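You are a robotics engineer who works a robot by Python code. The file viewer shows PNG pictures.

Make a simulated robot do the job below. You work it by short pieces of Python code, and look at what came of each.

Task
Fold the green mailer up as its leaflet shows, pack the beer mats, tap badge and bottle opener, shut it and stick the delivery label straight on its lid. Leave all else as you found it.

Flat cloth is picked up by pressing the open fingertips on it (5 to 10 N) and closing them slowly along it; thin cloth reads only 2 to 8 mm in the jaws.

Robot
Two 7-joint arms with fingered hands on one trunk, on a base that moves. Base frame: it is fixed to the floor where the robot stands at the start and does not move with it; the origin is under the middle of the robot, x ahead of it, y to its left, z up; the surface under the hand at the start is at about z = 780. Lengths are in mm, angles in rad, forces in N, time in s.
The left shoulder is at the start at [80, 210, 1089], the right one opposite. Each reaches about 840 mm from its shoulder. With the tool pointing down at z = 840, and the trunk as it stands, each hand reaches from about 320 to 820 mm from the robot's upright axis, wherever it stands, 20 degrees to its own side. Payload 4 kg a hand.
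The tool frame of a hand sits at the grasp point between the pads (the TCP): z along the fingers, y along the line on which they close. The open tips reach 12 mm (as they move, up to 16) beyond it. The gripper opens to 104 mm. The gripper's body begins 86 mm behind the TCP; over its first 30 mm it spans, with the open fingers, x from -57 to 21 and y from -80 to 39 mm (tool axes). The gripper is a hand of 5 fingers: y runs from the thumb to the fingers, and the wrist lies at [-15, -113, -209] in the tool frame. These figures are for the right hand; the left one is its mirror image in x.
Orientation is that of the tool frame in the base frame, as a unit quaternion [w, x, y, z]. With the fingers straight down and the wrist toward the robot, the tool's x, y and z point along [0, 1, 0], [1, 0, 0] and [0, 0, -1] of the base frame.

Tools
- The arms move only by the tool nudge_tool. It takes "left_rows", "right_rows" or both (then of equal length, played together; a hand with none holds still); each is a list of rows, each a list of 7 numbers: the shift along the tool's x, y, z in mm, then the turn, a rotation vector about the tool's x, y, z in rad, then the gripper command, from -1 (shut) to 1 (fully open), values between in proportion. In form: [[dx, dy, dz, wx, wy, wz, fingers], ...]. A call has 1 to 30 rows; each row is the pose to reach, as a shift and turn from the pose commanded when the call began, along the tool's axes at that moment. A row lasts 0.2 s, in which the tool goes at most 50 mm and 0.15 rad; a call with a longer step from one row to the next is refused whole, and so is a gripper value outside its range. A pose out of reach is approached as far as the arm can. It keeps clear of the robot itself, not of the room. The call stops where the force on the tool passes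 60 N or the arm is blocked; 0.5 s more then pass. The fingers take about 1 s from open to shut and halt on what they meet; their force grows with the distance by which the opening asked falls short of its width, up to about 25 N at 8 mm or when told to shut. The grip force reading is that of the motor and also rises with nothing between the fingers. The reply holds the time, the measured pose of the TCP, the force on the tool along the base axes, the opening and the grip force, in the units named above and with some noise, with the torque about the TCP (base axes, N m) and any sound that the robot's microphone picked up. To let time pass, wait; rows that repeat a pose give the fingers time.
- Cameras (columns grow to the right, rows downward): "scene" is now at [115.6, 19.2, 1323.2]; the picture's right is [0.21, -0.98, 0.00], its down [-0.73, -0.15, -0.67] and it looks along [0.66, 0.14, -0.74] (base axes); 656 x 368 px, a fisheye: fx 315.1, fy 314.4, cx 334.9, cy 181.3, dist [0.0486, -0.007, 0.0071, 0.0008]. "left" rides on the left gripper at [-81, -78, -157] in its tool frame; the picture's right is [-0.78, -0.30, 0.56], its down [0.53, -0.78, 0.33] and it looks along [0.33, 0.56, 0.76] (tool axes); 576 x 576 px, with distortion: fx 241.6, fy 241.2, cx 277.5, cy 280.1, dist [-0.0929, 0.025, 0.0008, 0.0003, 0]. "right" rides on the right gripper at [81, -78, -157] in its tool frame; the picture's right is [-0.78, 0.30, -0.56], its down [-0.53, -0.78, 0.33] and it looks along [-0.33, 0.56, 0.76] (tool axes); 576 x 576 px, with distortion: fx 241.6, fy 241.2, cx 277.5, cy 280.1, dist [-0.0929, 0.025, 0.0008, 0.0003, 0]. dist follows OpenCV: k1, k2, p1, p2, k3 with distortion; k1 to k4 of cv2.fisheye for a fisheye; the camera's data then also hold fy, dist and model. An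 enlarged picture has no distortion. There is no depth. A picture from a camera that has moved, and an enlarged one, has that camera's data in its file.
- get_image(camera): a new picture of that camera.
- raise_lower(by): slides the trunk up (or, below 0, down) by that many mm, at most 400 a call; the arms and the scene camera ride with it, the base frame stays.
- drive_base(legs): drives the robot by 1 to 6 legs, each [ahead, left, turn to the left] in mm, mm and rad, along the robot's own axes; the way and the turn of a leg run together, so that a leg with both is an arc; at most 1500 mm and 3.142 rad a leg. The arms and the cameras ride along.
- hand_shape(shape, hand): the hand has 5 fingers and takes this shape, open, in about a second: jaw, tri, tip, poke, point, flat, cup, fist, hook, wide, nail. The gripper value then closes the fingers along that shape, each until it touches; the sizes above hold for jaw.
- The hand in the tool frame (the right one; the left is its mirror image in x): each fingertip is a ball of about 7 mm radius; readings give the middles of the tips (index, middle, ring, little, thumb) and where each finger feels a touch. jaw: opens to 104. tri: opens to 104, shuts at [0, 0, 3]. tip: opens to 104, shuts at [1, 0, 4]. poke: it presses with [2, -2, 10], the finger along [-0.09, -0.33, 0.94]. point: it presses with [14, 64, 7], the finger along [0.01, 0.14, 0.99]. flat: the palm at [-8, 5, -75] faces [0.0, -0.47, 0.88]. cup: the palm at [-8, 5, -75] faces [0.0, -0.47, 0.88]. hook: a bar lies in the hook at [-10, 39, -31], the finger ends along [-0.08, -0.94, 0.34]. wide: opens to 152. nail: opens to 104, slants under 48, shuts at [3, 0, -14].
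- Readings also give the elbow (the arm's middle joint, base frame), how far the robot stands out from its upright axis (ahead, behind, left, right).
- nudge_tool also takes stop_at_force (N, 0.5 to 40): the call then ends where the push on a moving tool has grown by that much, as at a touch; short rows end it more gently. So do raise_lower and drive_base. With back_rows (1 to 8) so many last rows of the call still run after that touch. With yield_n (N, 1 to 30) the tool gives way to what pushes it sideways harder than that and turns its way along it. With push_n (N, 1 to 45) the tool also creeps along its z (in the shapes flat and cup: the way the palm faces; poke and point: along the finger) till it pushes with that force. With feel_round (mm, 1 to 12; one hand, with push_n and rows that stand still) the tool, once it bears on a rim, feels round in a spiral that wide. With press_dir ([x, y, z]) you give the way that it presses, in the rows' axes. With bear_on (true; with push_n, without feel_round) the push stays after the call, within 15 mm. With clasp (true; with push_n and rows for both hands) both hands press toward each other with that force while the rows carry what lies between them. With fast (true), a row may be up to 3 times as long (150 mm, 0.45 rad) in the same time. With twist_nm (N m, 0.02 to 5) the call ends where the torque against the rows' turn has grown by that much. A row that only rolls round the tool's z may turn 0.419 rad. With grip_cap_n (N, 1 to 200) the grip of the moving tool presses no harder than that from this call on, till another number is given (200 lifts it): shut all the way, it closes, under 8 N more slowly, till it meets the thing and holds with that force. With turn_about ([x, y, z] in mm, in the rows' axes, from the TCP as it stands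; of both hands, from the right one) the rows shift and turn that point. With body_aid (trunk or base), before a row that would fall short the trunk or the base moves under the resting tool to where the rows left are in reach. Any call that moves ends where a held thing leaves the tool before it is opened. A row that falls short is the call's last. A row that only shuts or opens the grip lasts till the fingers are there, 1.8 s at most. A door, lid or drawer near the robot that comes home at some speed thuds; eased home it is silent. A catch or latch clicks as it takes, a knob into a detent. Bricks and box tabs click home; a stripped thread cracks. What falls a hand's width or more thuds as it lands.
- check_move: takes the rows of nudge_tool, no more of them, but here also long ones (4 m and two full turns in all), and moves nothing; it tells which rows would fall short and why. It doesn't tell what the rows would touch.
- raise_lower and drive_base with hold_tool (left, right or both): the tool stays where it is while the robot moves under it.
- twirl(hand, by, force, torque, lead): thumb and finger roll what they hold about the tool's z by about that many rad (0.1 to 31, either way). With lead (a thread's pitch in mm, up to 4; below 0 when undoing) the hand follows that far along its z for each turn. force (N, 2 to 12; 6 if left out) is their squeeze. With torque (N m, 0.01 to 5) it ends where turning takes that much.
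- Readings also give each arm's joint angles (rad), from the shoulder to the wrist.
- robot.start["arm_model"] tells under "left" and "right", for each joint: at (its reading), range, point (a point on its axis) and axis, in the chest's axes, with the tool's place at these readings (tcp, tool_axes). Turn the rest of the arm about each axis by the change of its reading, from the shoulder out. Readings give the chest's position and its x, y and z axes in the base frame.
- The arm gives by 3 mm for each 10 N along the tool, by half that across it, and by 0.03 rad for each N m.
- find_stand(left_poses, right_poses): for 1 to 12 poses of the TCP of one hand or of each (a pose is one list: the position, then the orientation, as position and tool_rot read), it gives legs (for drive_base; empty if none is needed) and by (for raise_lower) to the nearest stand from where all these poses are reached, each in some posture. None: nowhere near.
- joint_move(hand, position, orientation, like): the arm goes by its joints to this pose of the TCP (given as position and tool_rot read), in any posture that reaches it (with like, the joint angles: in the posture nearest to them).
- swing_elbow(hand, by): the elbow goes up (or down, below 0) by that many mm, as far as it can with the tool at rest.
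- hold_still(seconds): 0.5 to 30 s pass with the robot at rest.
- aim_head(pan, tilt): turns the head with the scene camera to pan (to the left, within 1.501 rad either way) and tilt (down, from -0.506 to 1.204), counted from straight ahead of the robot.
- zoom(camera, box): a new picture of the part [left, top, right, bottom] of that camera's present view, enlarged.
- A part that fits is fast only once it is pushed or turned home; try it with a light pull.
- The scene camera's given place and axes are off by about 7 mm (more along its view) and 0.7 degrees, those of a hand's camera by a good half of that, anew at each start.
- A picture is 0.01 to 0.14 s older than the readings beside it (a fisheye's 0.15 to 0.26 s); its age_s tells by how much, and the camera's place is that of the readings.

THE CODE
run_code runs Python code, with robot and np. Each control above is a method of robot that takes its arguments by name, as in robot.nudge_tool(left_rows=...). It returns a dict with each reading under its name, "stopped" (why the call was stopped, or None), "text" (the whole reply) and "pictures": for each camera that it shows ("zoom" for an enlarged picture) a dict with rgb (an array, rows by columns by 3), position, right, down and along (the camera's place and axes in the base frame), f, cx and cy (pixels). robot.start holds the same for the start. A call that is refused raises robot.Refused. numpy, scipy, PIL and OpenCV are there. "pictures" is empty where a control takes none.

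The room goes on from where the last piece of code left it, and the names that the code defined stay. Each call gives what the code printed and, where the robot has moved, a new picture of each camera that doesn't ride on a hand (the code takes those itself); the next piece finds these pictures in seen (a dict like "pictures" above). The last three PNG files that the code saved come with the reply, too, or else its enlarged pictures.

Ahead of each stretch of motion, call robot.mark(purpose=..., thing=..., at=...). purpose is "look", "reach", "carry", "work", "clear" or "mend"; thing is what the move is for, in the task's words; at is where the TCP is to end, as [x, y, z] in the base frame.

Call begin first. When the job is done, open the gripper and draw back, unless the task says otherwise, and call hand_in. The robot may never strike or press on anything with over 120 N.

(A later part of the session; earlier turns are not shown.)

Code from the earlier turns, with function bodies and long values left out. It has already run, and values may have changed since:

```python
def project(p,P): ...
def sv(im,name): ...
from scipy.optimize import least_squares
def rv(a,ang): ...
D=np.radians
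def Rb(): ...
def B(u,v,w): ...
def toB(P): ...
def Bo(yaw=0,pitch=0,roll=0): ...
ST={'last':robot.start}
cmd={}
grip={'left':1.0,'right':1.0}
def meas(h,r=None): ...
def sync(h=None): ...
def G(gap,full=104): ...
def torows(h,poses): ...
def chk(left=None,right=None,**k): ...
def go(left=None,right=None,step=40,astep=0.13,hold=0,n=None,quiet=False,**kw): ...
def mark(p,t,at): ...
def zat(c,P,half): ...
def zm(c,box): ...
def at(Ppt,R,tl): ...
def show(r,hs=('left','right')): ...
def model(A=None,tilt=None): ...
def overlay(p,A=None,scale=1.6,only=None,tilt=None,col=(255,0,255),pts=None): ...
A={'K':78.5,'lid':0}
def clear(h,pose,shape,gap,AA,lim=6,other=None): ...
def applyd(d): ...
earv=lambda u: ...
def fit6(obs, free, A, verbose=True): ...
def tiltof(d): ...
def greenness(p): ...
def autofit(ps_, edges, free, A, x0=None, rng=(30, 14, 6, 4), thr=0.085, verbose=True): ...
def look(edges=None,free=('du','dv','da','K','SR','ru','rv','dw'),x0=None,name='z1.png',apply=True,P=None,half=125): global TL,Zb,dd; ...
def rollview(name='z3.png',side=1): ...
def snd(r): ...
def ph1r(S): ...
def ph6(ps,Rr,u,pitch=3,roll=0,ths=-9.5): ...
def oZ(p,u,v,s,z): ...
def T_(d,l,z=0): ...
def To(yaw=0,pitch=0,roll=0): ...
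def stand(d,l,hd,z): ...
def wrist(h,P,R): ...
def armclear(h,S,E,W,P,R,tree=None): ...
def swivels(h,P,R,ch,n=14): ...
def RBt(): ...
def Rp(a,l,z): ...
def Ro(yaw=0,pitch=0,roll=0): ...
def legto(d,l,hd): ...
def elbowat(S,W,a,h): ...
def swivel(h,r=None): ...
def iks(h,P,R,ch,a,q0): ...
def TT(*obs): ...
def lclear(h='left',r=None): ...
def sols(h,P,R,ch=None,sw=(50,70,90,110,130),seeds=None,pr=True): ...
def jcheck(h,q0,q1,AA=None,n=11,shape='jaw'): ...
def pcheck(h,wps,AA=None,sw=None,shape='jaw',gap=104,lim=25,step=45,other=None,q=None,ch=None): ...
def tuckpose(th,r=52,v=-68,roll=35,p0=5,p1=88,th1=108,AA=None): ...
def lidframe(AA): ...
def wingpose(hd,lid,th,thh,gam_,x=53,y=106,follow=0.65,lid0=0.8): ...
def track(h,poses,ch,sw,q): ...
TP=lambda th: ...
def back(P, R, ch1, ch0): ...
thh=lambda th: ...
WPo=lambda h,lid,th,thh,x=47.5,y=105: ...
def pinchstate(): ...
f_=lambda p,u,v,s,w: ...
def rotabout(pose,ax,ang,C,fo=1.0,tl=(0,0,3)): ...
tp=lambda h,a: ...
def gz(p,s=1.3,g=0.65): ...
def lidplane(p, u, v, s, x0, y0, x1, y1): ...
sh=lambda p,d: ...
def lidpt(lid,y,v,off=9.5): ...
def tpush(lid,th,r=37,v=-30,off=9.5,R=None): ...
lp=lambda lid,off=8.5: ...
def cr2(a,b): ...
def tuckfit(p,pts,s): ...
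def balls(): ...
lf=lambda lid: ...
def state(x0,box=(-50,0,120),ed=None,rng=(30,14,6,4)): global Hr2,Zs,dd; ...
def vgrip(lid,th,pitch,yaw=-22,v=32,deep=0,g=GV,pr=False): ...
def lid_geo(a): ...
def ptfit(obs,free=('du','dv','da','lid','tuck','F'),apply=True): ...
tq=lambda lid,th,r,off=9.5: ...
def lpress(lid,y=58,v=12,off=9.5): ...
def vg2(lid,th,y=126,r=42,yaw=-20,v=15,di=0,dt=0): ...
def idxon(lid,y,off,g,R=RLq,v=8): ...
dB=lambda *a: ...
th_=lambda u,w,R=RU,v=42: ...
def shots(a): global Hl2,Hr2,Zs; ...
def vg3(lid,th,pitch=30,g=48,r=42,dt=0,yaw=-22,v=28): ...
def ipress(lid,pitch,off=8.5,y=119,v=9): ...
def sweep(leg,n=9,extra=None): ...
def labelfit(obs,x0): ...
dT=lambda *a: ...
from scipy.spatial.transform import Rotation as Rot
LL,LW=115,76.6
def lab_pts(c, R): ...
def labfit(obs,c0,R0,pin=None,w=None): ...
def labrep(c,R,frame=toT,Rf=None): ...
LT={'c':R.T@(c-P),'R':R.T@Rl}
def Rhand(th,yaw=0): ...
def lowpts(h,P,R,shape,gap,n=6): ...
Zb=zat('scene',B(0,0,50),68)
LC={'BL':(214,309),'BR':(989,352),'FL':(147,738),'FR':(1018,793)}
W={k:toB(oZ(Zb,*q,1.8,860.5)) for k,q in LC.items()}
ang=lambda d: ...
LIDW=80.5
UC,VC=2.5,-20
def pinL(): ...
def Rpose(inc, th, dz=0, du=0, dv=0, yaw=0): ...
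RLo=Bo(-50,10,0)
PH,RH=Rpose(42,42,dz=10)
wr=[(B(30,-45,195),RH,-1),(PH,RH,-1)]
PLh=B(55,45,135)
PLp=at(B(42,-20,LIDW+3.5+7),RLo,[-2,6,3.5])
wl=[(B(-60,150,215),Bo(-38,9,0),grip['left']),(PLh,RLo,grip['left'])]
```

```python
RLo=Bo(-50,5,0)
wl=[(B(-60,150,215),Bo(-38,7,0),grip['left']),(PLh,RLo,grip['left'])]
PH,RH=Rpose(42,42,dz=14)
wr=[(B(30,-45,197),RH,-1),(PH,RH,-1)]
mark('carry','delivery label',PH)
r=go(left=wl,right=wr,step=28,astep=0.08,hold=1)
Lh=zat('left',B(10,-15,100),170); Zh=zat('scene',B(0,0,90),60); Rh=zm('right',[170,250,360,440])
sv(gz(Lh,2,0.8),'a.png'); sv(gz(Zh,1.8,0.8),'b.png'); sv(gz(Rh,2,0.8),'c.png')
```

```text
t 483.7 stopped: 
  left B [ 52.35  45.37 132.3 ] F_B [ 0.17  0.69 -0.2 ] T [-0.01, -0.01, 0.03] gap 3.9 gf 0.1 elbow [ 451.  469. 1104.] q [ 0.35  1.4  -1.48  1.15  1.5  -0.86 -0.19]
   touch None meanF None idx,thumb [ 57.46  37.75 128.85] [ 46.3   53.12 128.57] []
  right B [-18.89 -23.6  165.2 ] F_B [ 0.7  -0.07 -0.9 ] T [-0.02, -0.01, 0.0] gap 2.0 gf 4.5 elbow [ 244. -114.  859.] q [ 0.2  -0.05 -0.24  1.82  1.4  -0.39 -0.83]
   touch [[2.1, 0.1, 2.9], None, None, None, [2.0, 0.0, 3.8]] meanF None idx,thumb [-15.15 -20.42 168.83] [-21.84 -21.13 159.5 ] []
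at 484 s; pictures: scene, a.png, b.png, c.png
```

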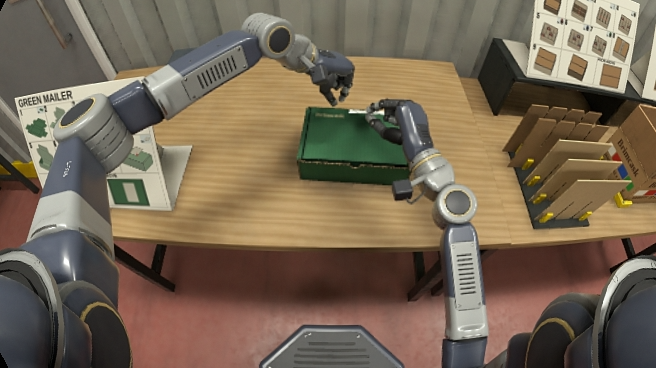

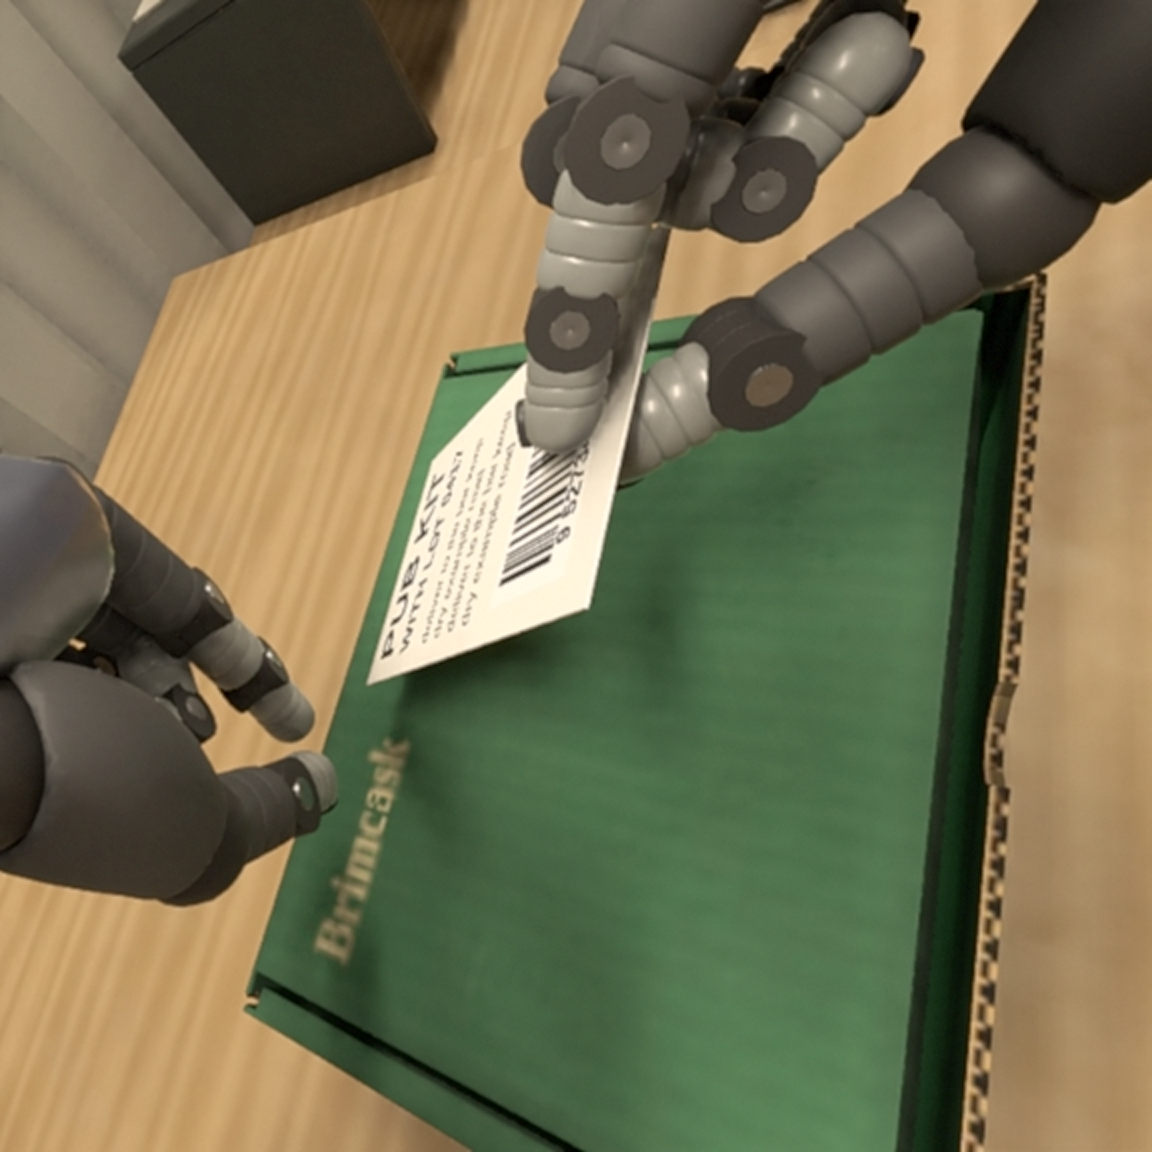

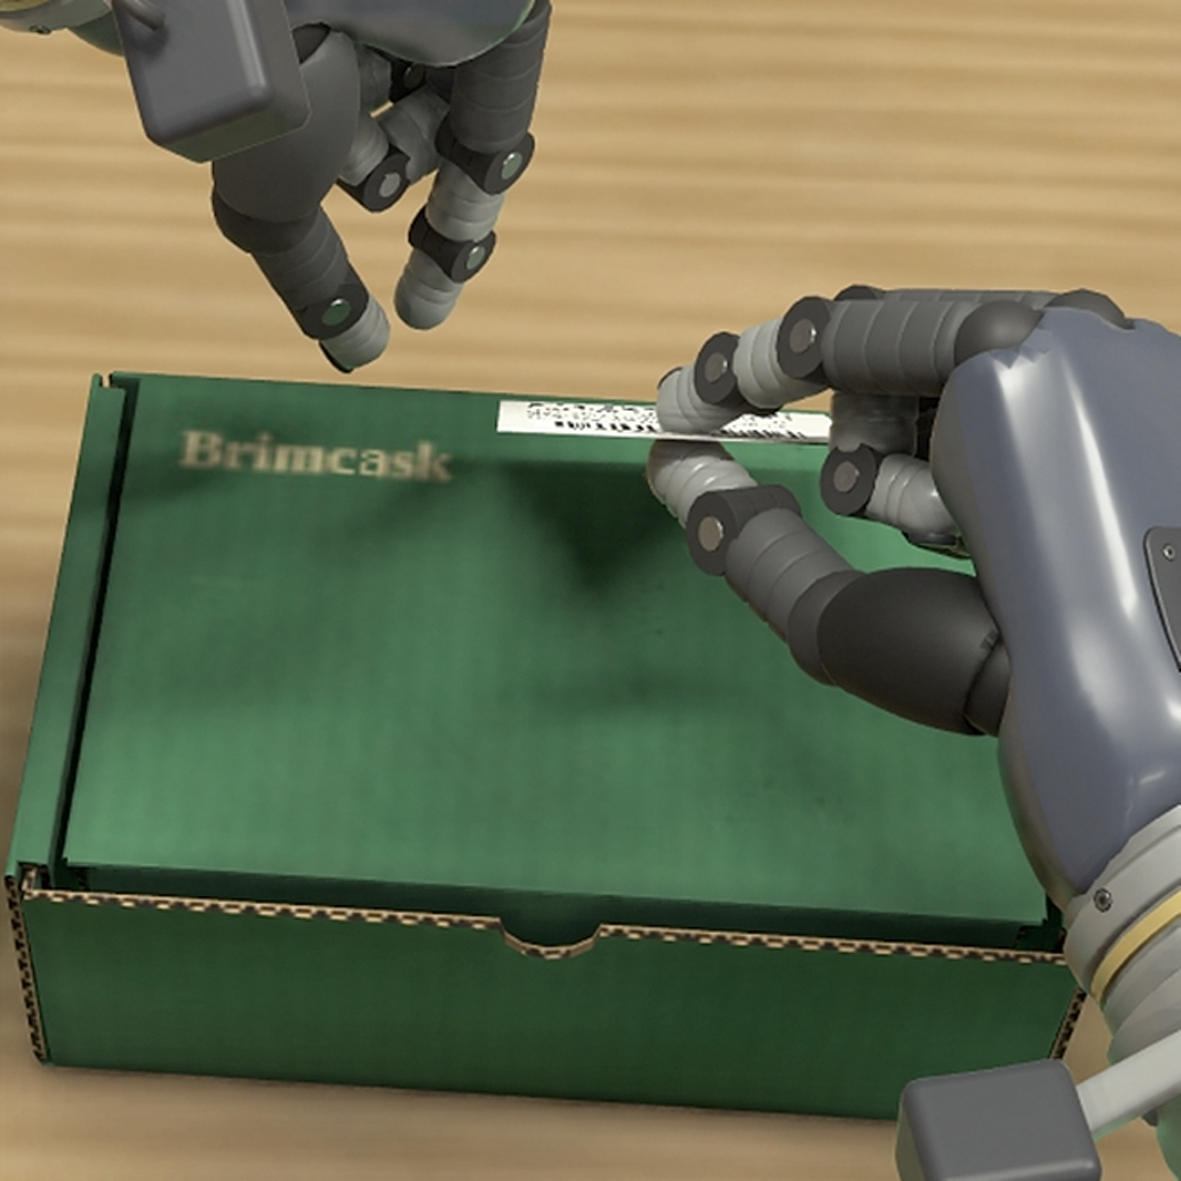

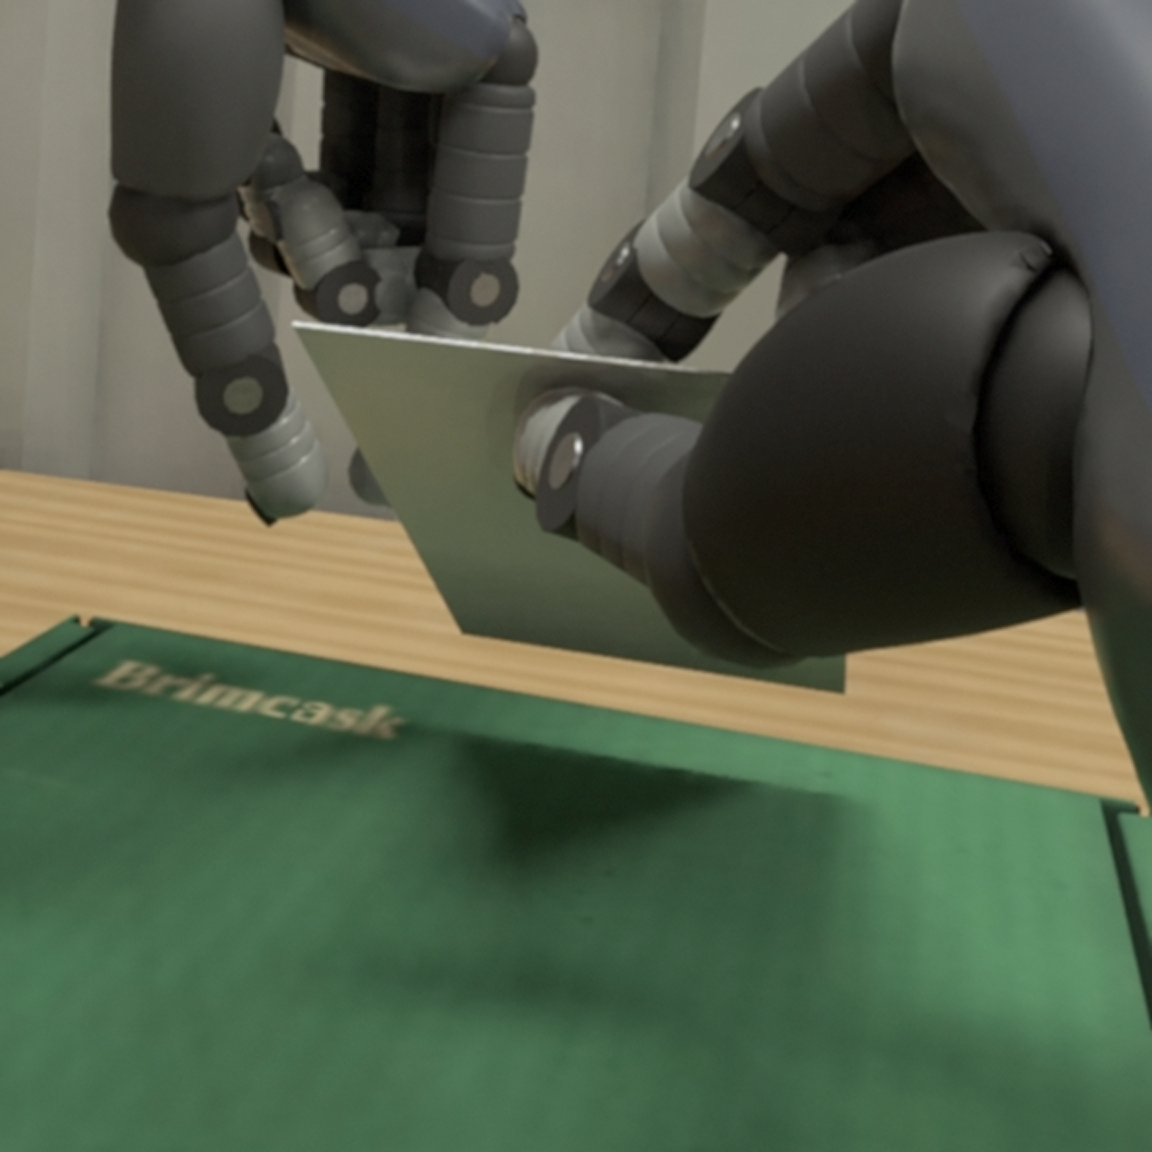

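```python
LIDP={'lBL':(78.3,107,80.5),'lBR':(78.3,-107,80.5),'lFL':(-72.3,107,80.3),'lFR':(-72.3,-107,80.3)}
def jfit(obs,c0,R0,flat=False,pr=True):
    pics=[]
    for o in obs:
        if not any(o[0] is p for p in pics): pics.append(o[0])
    def pose(x):
        if flat: return np.r_[c0[:2]+x[:2],c0[2]], rv([0,0,1],x[5])@R0
        return c0+x[:3], Rot.from_rotvec(x[3:6]).as_matrix()@R0
    def res(x):
        c,R=pose(x); g=lab_pts(c,R); g.update({k:B(*v) for k,v in LIDP.items()}); o=[]; cams=[]
        for i,p in enumerate(pics):
            d=x[9+6*i:15+6*i]; M=Rot.from_rotvec(d[3:]).as_matrix(); Mb=rv([0,0,1],x[8]); q=dict(p)
            q['position']=Mb@(np.array(p['position'])+d[:3]-B(0,0,0))+B(0,0,0)+np.r_[x[6:8],0]
            for k in('right','down','along'): q[k]=Mb@M@np.array(p[k])
            cams.append(q)
        for p,s,k,q in obs:
            p=cams[[j for j,pp in enumerate(pics) if pp is p][0]]
            q=(np.array(q)+.5)/s-.5; ref=g[k[0] if isinstance(k,tuple) else k]; sc=np.linalg.norm(np.array(p['position'])-ref)/p['f']/(1.0 if (k[0] if isinstance(k,tuple) else k)[0]=='l' else 0.5)
            if isinstance(k,tuple): a,b=project(p,g[k[0]]),project(p,0.5*(g[k[0]]+g[k[1]])); o.append(sc*cr2(b-a,q-a)/np.linalg.norm(b-a))
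            else: o+=list(sc*(project(p,g[k])-q))
        pri=list(x[6:8]/20)+[x[8]/0.1]+list(x[:6]*1e-4)
        for i in range(len(pics)): pri+=list(x[9+6*i:12+6*i]/2)+list(x[12+6*i:15+6*i]/0.006)
        return np.array(o+pri)
    s=least_squares(res,np.zeros(9+6*len(pics))); c,R=pose(s.x); n=len(s.fun)-9-6*len(pics)
    if pr: print('res',s.fun[:n].round(1)); print('box off',(Rb().T@np.r_[-s.x[6:8],0]).round(1),round(-np.degrees(s.x[8]),2),'cams',[(Rb().T@s.x[9+6*i:12+6*i]).round(1).tolist() for i in range(len(pics))]); labrep(c,R,toB,Rb())
    return c,R,s.x
obs=[(Lh,2,'NL',(589,608)),(Lh,2,'FL',(367,684)),(Lh,2,'FR',(432,463)),(Lh,2,('NL','NR'),(660,280)),
 (Lh,2,'lBL',(260,986)),(Lh,2,'lBR',(457,373)),(Lh,2,'lFR',(980,311)),(Lh,2,('lFR','lFL'),(897,1150)),(Lh,2,('lBL','lFL'),(555,1150)),
 (Zh,1.8,'NL',(497,431)),(Zh,1.8,'FL',(499,401)),(Zh,1.8,('NL','NR'),(828,443)),(Zh,1.8,'lBL',(140,374)),(Zh,1.8,'lFL',(66,860)),(Zh,1.8,'lFR',(1044,920)),
 (Rh,2,'NL',(292,324)),(Rh,2,'FL',(462,633)),(Rh,2,'FR',(845,692)),(Rh,2,('NL','NR'),(720,373)),(Rh,2,'lBL',(112,622)),(Rh,2,'lBR',(1100,799))]
P,R=meas('right'); c0=P+R@LT['c']; R0=R@LT['R']; labrep(c0,R0,toB,Rb())
c1,R1,x=jfit(obs,c0,R0)
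```

```text
centre [ 14.9 -19.2 134.1] yaw,pitchdown,roll [-0.2 42.2 -0.1] {'NL': [-27.6, 19.2, 172.6], 'NR': [-27.7, -57.4, 172.8], 'FL': [57.6, 18.9, 95.4], 'FR': [57.5, -57.7, 95.6]}
res [-0.1  0.1 -0.6  1.7 -0.1 -0.6 -0.1 -2.2 -4.8 -5.5  4.4  3.5  0.1  1.6  2.1  0.8  0.1 -0.  -0.4 -0.1 -0.2  0.6 -1.  -0.2 -0.2  0.  -0.5 -0.2 -0.4  0.3  1.3
  0.5  0.2  1.1 -0.4 -2.2 -0.6]
box off [1.6 1.8 0. ] -0.21 cams [[-1.4, -0.8, 3.8], [-0.1, -0.8, 0.5], [1.5, 1.6, 1.2]]
centre [ 12.9 -20.7 138.4] yaw,pitchdown,roll [ 0.4 40.6 -0.9] {'NL': [-31.4, 17.3, 175.3], 'NR': [-30.1, -59.2, 176.2], 'FL': [56.0, 17.9, 100.5], 'FR': [57.3, -58.7, 101.4]}
at 484 s; pictures: none, as the robot has not moved
```

```python
obs=[(Lh,2,'NL',(589,608)),(Lh,2,'FL',(367,684)),(Lh,2,'FR',(432,463)),(Lh,2,('NL','NR'),(660,280)),
 (Lh,2,('lBL','lBR'),(261,955)),(Lh,2,('lBL','lBR'),(437,385)),(Lh,2,('lBL','lFL'),(275,988)),(Lh,2,('lBL','lFL'),(583,1150)),(Lh,2,('lBR','lFR'),(520,367)),(Lh,2,'lFR',(980,311)),(Lh,2,('lFR','lFL'),(897,1150)),
 (Zh,1.8,'NL',(497,431)),(Zh,1.8,'FL',(499,401)),(Zh,1.8,('NL','NR'),(828,443)),(Zh,1.8,'lBL',(140,374)),(Zh,1.8,'lFL',(66,860)),(Zh,1.8,'lFR',(1044,920)),
 (Rh,2,'NL',(292,324)),(Rh,2,'FL',(462,633)),(Rh,2,'FR',(845,692)),(Rh,2,('NL','NR'),(720,373)),(Rh,2,'lBL',(112,622)),(Rh,2,'lBR',(1100,799))]
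c1,R1,x=jfit(obs,c0,R0)
P,R=meas('right'); print('TCP (meas) in fitted lid frame',toB(rv([0,0,1],x[8])@(P-B(0,0,0))+B(0,0,0)+np.r_[x[6:8],0]))
```

```text
res [ 0.1 -0.1 -0.8  1.2 -0.7 -1.  -0.1  1.  -0.5  2.  -0.3 -1.8  0.4 -0.9  0.7  0.4 -0.1 -0.3 -0.2 -0.4 -0.   0.3 -0.4 -0.3  0.5 -0.3 -0.5 -0.3 -0.6  0.5  1.3
  0.9  0.3  1.3 -0.6 -1.9 -1.2]
box off [1.6 0.8 0. ] 0.09 cams [[-1.2, -0.7, 4.4], [-0.0, -0.8, 0.3], [1.2, 1.5, 1.3]]
centre [ 12.5 -19.9 138.2] yaw,pitchdown,roll [ 0.  40.7 -0.9] {'NL': [-31.5, 18.3, 175.2], 'NR': [-30.7, -58.3, 176.1], 'FL': [55.7, 18.4, 100.3], 'FR': [56.5, -58.2, 101.2]}
TCP (meas) in fitted lid frame [-20.52 -24.33 165.2 ]
at 484 s; pictures: none, as the robot has not moved
```

```python
applyd({'du':1.6,'dv':0.8,'da':0.0})
Rr=cmd['right'][1]
Rr=Rb()@rv([1,0,0],D(0.6))@Rb().T@Rr
def arcp(inc,dz=0): return B(60.3-101*np.cos(D(inc)),-24.4,LIDW+101*np.sin(D(inc))+dz)
print(toB(cmd['right'][0]),toB(meas('right')[0]))
wr=[(arcp(41,5),Rr,-1)]+[(arcp(i),Rr,-1) for i in (39,33,27,21,16,12.5)]
mark('carry','delivery label',wr[-1][0])
r=go(right=wr,step=8,hold=1); snd(r)
Lh=zat('left',B(10,-15,90),150); Zh=zat('scene',B(0,0,80),60); Rh=zm('right',[170,240,370,440])
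sv(gz(Lh,2,0.8),'a.png'); sv(gz(Zh,1.8,0.8),'b.png'); sv(gz(Rh,2,0.8),'c.png')
```

```text
[-18.25 -25.27 163.97] [-20.49 -24.4  165.2 ]
t 486.4 stopped: 
  right B [-38.5  -22.54 103.8 ] F_B [-0.13 -0.29  0.4 ] T [0.02, -0.03, 0.01] gap 1.7 gf 4.5 elbow [ 210. -110.  864.] q [ 0.24 -0.15 -0.26  1.7   1.91 -0.43 -1.4 ]
   touch [[0.0, 1.6, 4.7], None, None, None, [1.6, -1.7, 1.3]] meanF None idx,thumb [-34.76 -19.39 107.45] [-42.67 -19.06  98.36] []
at 486 s; pictures: scene, a.png, b.png, c.png
```

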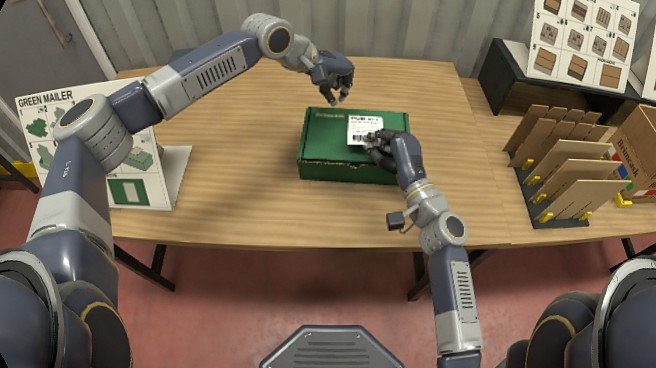

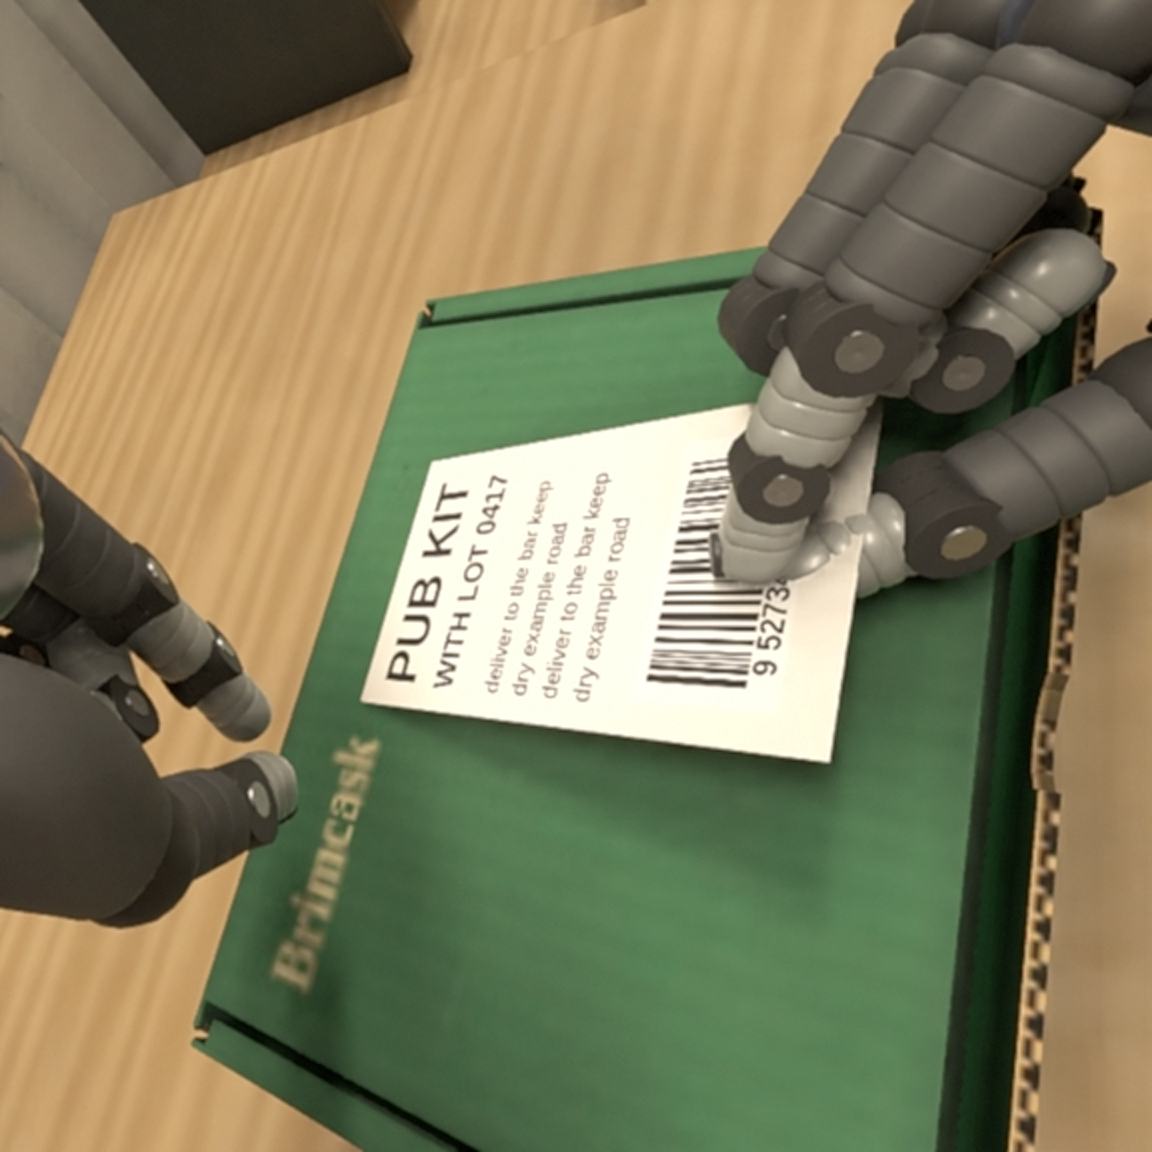

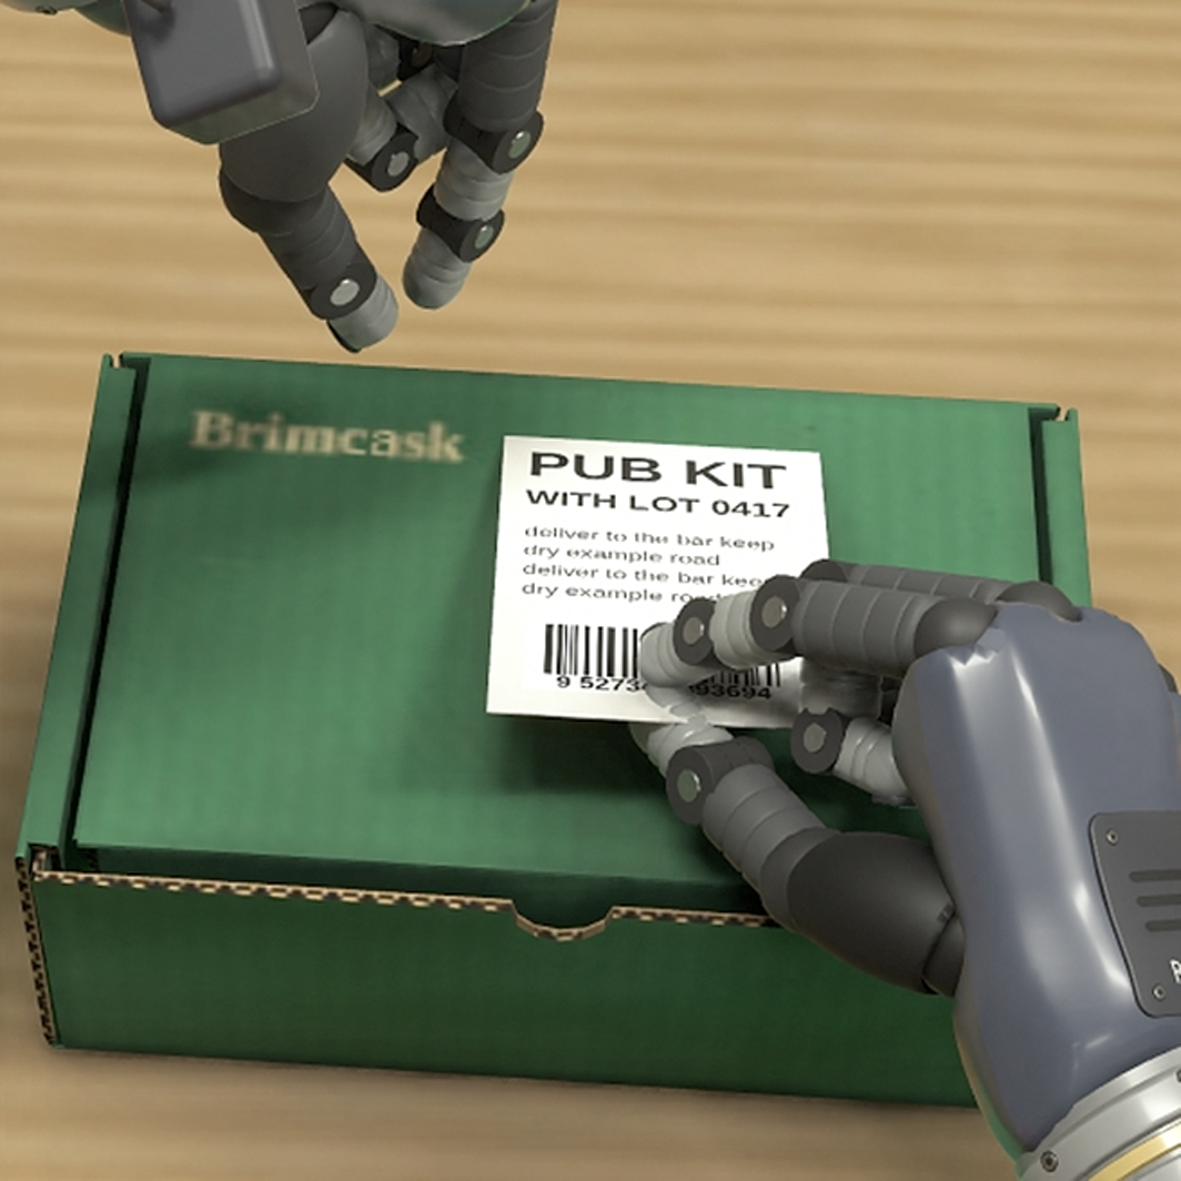

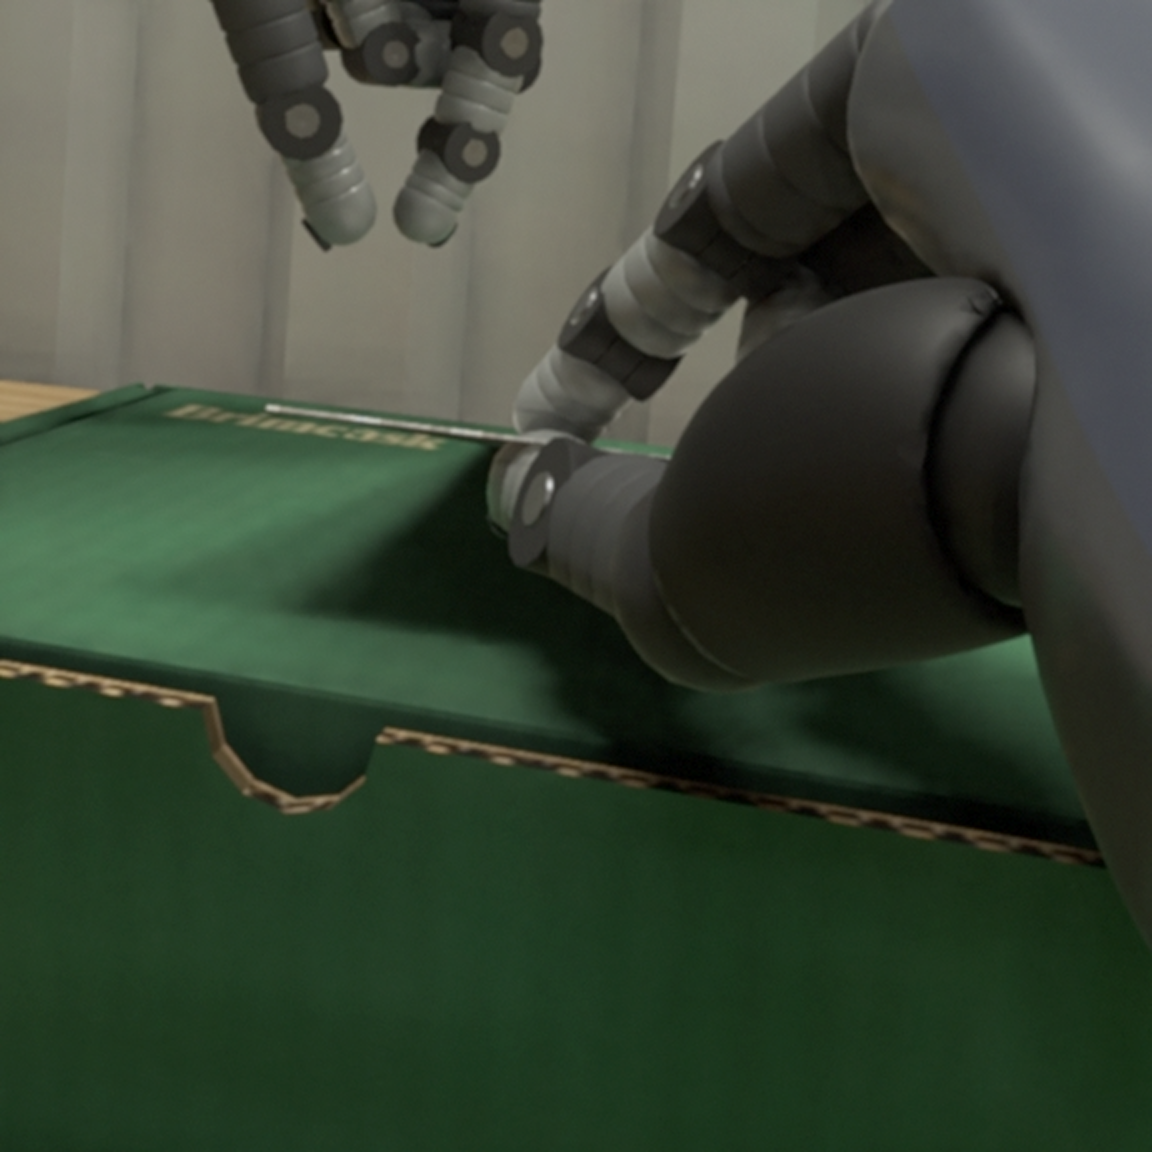

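```python
obs=[(Lh,2,'NL',(831,763)),(Lh,2,'FL',(361,701)),(Lh,2,'FR',(431,462)),(Lh,2,('NL','NR'),(880,410)),(Lh,2,('FR','NR'),(750,404)),
 (Lh,2,('lBL','lBR'),(200,1010)),(Lh,2,('lBL','lBR'),(415,330)),(Lh,2,('lBL','lFL'),(215,1005)),(Lh,2,('lBL','lFL'),(476,1150)),(Lh,2,('lBR','lFR'),(430,326)),(Lh,2,('lBR','lFR'),(720,294)),(Lh,2,('lFR','lFL'),(937,1150)),(Lh,2,('lFR','lFL'),(992,580)),
 (Zh,1.8,'NL',(486,712)),(Zh,1.8,'FL',(504,435)),(Zh,1.8,'FR',(820,452)),(Zh,1.8,('NL','NR'),(790,729)),(Zh,1.8,('FR','NR'),(829,560)),(Zh,1.8,'lBL',(150,355)),(Zh,1.8,'lFL',(76,840)),(Zh,1.8,'lBR',(1028,403)),
 (Rh,2,'NL',(266,407)),(Rh,2,'lBL',(165,388))]
c1,R1,x=jfit(obs,B(3,-20,93),Rb()@rv([0,1,0],D(12)))
```

```text
res [-0.7 -0.3 -0.7  0.7 -0.   0.3 -0.6  0.6  0.4  0.2  0.   0.3 -1.5  1.1  0.2  0.9  0.1  0.1 -0.4  0.2  0.3  0.2 -0.2  0.8  0.1 -0.3  0.  -0.4 -1.5 -0.5 -0.7
  0.2  1.2 -0.6]
box off [1.2 1.  0. ] 0.33 cams [[-0.6, -0.2, 4.9], [0.3, -0.5, 0.0], [0.3, 0.7, 1.0]]
centre [  2.1 -19.1  94. ] yaw,pitchdown,roll [-0.1 14.4 -0.2] {'NL': [-53.5, 19.3, 108.2], 'NR': [-53.7, -57.3, 108.4], 'FL': [57.9, 19.1, 79.6], 'FR': [57.7, -57.5, 79.8]}
at 486 s; pictures: none, as the robot has not moved
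```

```python
applyd({'du':1.2,'dv':1.0,'da':0.2})
RLo=Bo(-68,1,0)
tipsL=np.array(ST['last']['left_fingertips']); mid=0.5*(tipsL[0]+tipsL[4])
PLa=at(B(45,-19,83.5+7+7),RLo,mid); PLb=at(B(45,-19,83.5+7-7),RLo,mid)
print(clear('left',(PLb,RLo),'tip',4,A,other=('right',meas('right'),'tip',2)))
Pr2=cmd['right'][0]+dB(1.5,0,-2) if False else cmd['right'][0]+Rb()@np.array([1.5,0,-2.])
mark('reach','delivery label',PLb)
r=go(left=[(B(48,-5,118),RLo,grip['left']),(PLa,RLo,grip['left'])],right=[(Pr2,cmd['right'][1],-1)],step=14,astep=0.07)
mark('work','delivery label',PLb)
r=go(left=[(PLb,RLo,grip['left'])],step=1.6,stop_at_force=2.2); snd(r); show(r,['right'])
Lh=zat('left',B(10,-15,90),150); Zh=zat('scene',B(0,0,80),60); Rh=zm('right',[170,240,370,440])
sv(gz(Lh,1.5,0.8),'a.png'); sv(gz(Zh,1.4,0.8),'b.png'); sv(gz(Rh,1.5,0.8),'c.png')
```

```text
idx/lid:-2 th/lid:-2
t 488.4 stopped: 
  left B [ 45.52 -19.42  99.6 ] F_B [-0.45  0.45 -0.3 ] T [0.0, 0.04, -0.03] gap 3.9 gf 0.0 elbow [ 484.  400. 1095.] q [ 0.1   1.36 -1.41  0.84  1.68 -0.98 -0.64]
   touch None meanF None idx,thumb [ 47.95 -28.01  95.56] [42.08 -9.97 96.52] []
  right B [-38.79 -24.51 100.  ] F_B [ 0.38 -0.24  0.5 ] T [0.02, -0.02, 0.0] gap 2.8 gf 4.9 elbow [ 211. -108.  864.] q [ 0.24 -0.15 -0.26  1.7   1.9  -0.43 -1.4 ]
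   touch [[-0.7, 1.7, 5.0], None, None, None, [2.0, -2.3, 1.6]] meanF None idx,thumb [-35.03 -21.38 103.64] [-42.95 -21.01  94.57] []
t 489.9 stopped: stopped in row 5 (left hand): the force on the tool changed by as much as was asked; the commanded pose now li
  left B [ 45.01 -18.56  96.2 ] F_B [ 0.34  0.37 -0.4 ] T [-0.03, -0.01, -0.02] gap 3.9 gf 0.1 elbow [ 486.  403. 1088.] q [ 0.1   1.35 -1.41  0.84  1.68 -0.98 -0.64]
   touch None meanF None idx,thumb [ 47.44 -27.15  92.16] [41.57 -9.11 93.12] []
t 489.9 stopped: stopped in row 5 (left hand): the force on the tool changed by as much as was asked; the commanded pose now li
  right B [-38.78 -24.41 100.  ] F_B [ 0.33  0.27 -0.1 ] T [0.0, -0.02, 0.01] gap 2.8 gf 3.6 elbow [ 211. -108.  864.] q [ 0.24 -0.15 -0.26  1.7   1.9  -0.43 -1.4 ]
   touch [[0.1, 1.0, 5.0], None, None, None, [3.2, -1.9, 1.3]] meanF None idx,thumb [-35.03 -21.28 103.65] [-42.94 -20.92  94.56] []
at 490 s; pictures: scene, a.png, b.png, c.png
```

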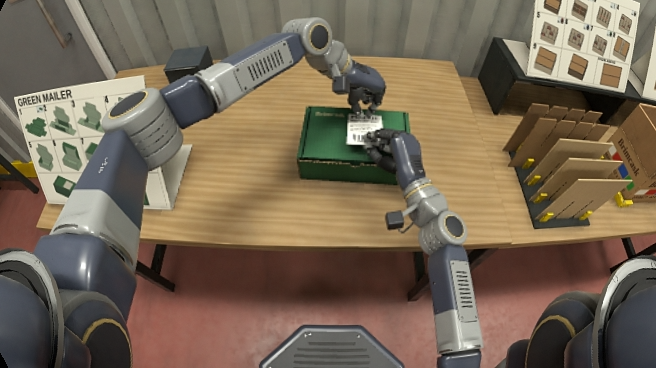

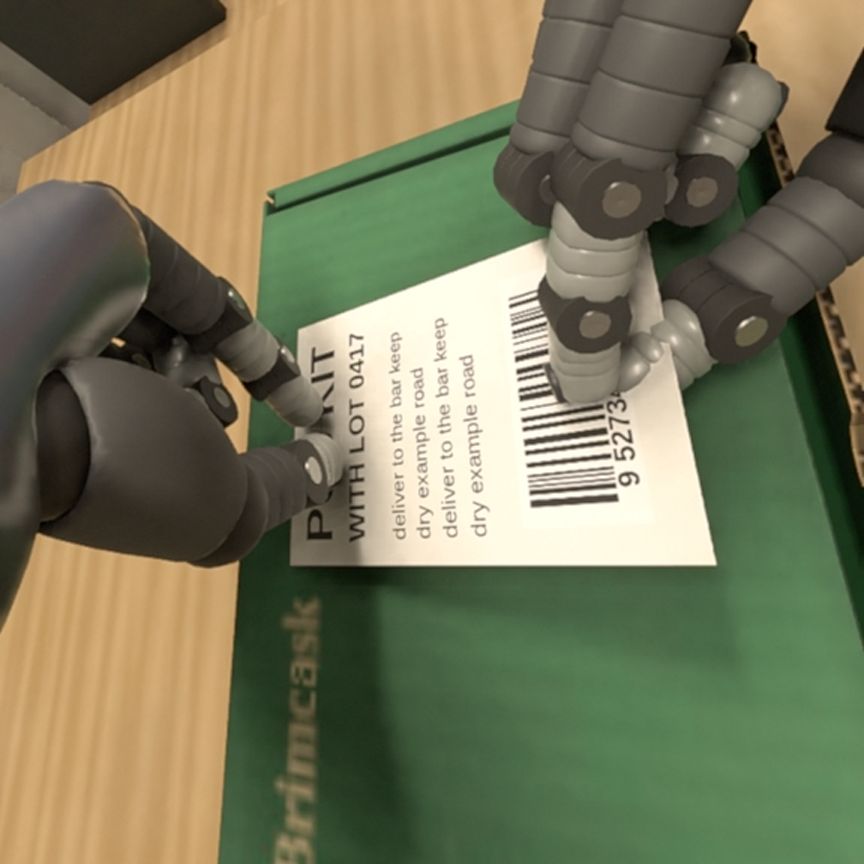

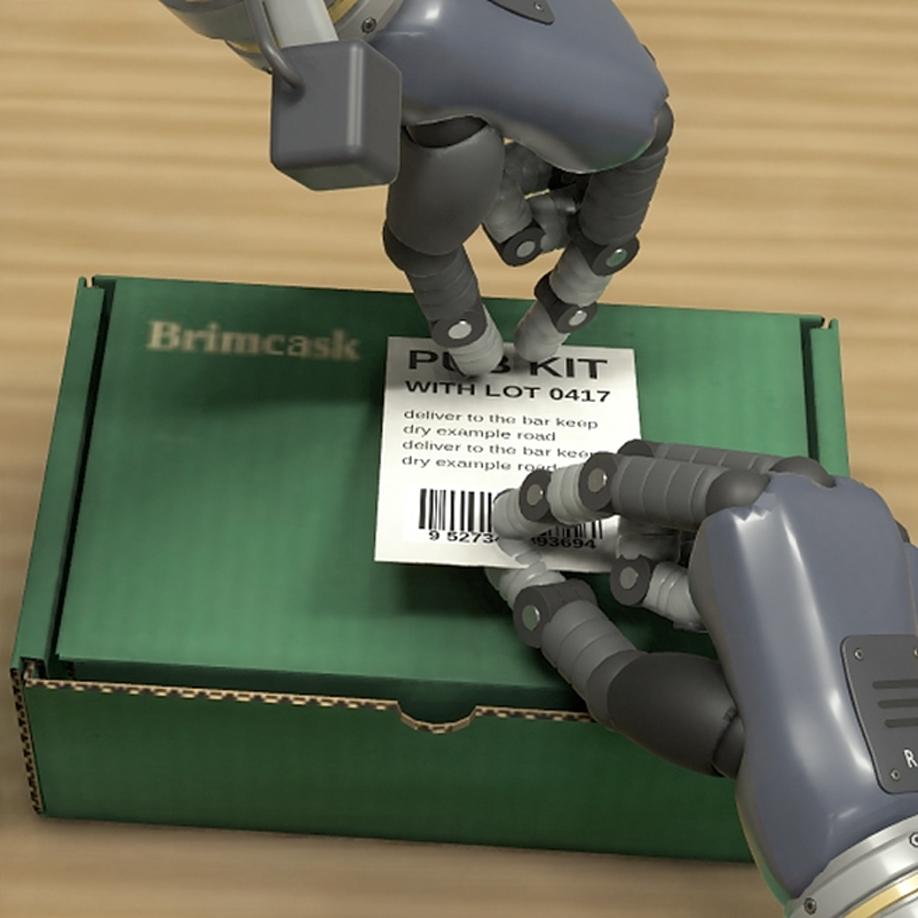

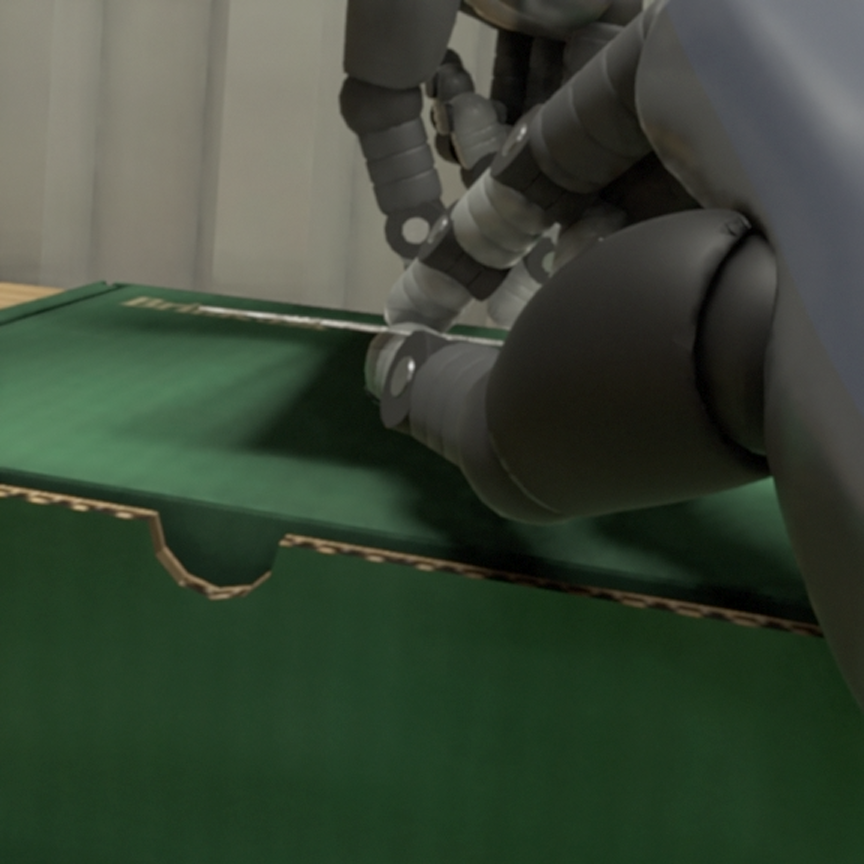

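```python
print(r['stopped'])
r=robot.nudge_tool(left_rows=[[0,0,0,0,0,0,float(grip['left'])]]*4,push_n=3,bear_on=True); ST['last']=r; sync('left'); show(r); snd(r)
print(r['text'][:600])
```

```text
stopped in row 5 (left hand): the force on the tool changed by as much as was asked; the commanded pose now lies on the row's line, as far along as the tool got
t 491.1 stopped: 
  left B [ 45.87 -18.04  95.  ] F_B [0.06 0.6  3.3 ] T [0.04, 0.03, -0.02] gap 4.2 gf 0.2 elbow [ 486.  403. 1089.] q [ 0.1   1.35 -1.41  0.83  1.68 -0.98 -0.64]
   touch [None, None, None, None, [-3.1, -12.1, 12.0]] meanF [0.19 0.29 2.49] idx,thumb [ 48.3  -26.64  90.96] [42.43 -8.6  91.92] []
  right B [-38.98 -24.39  99.8 ] F_B [ 0.14  0.39 -0.7 ] T [-0.02, -0.03, 0.01] gap 2.8 gf 4.3 elbow [ 211. -108.  864.] q [ 0.24 -0.15 -0.26  1.69  1.9  -0.43 -1.4 ]
   touch [[0.2, 0.8, 4.5], None, None, None, [3.2, -1.0, 0.9]] meanF [ 0.19 -0.18 -0.32] idx,thumb [-35.23 -21.26 103.45] [-43.14 -20.89  94.36] []
   {'left_still pressing with': 3}
t: 491.1
left_position: [773.4, 116.5, 875.0]
left_tool_rot: [0.009, 0.97, 0.245, 0.001]
left_force: [0.0, 0.6, 3.3]
left_mean force: [0.16, 0.31, 2.49]
left_still pressing with: 3
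left_torque: [0.04, 0.03, -0.02]
left_finger_gap: 4.2
left_grasp_force: 0.2
left_shape: tip
left_fingertips: [[-1.0, 8.8, 4.2], [8.7, -4.1, -47.4], [25.3, -6.9, -54.9], [36.3, -8.0, -61.6], [0.4, -10.1, 2.9]]
left_touch: [-, -, -, -, [-3.1, -12.1, 12.0]]
left_joint angles: [0.099, 1.353, -1.408, 0.834, 1.677, -0.979, -0.642]
left_elbow: [485.9, 402.9, 1088.9]
right_position: [689.7, 101.2, 879.8]
right_tool_rot: [0.
at 491 s; pictures: scene
```

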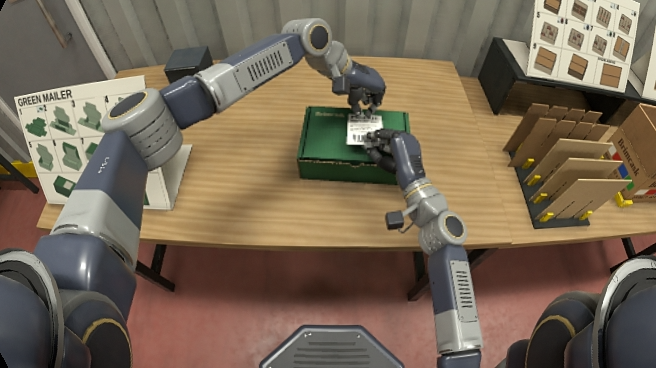

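```python
P0,Rr=cmd['right']; dv_=lambda a,b,c: Rb()@np.array([a,b,c],float)
wr=[(P0+dv_(0,0,1),Rr,G(9)),(P0+dv_(-2,0,2.5),Rr,G(13)),(P0+dv_(-7,0,2.5),Rr,G(14)),(P0+dv_(-12,0,2.5),Rr,G(14)),(P0+dv_(-17,0,2.5),Rr,G(14)),(P0+dv_(-23,0,3),Rr,G(14)),(P0+dv_(-31,0,5),Rr,G(14)),(P0+dv_(-42,-3,11),Rr,G(14)),(P0+dv_(-54,-10,22),Rr,G(14))]
for w in (wr[1],wr[4],wr[6],wr[8]): print(clear('right',w[:2],'tip',14,A,lim=10))
mark('clear','delivery label',wr[-1][0])
r=robot.nudge_tool(right_rows=torows('right',wr)); ST['last']=r; cmd['right']=wr[-1][:2]; grip['right']=wr[-1][2]; sync('left'); show(r); snd(r)
Lh=zat('left',B(10,-15,85),150); Zh=zat('scene',B(0,0,80),60); Rh=zat('right',B(0,-20,82),70)
sv(gz(Lh,2,0.8),'a.png'); sv(gz(Zh,1.8,0.8),'b.png'); sv(gz(Rh,1.5,0.8),'c.png')
```

```text
th/F:4 th/lid:4 th/tuck:5
th/F:3 th/lid:5 th/tuck:5
th/F:7 th/lid:9 th/tuck:9

t 493.3 stopped: 
  left B [ 46.02 -18.56  90.2 ] F_B [0.71 0.03 0.4 ] T [0.02, 0.04, -0.01] gap 3.3 gf 0.1 elbow [ 486.  401. 1085.] q [ 0.1   1.34 -1.41  0.83  1.67 -0.97 -0.65]
   touch None meanF None idx,thumb [ 48.44 -27.16  86.16] [42.57 -9.12 87.12] []
  right B [-91.9  -33.14 123.8 ] F_B [0.21 0.08 0.5 ] T [0.05, 0.04, -0.01] gap 15.3 gf 0.1 elbow [ 156. -104.  878.] q [ 0.22 -0.34 -0.19  1.9   1.81 -0.48 -1.32]
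   touch None meanF None idx,thumb [-81.26 -31.43 133.29] [-99.1  -29.48 110.7 ] []
   {'left_still pressing with': 3}
at 493 s; pictures: scene, a.png, b.png, c.png
```

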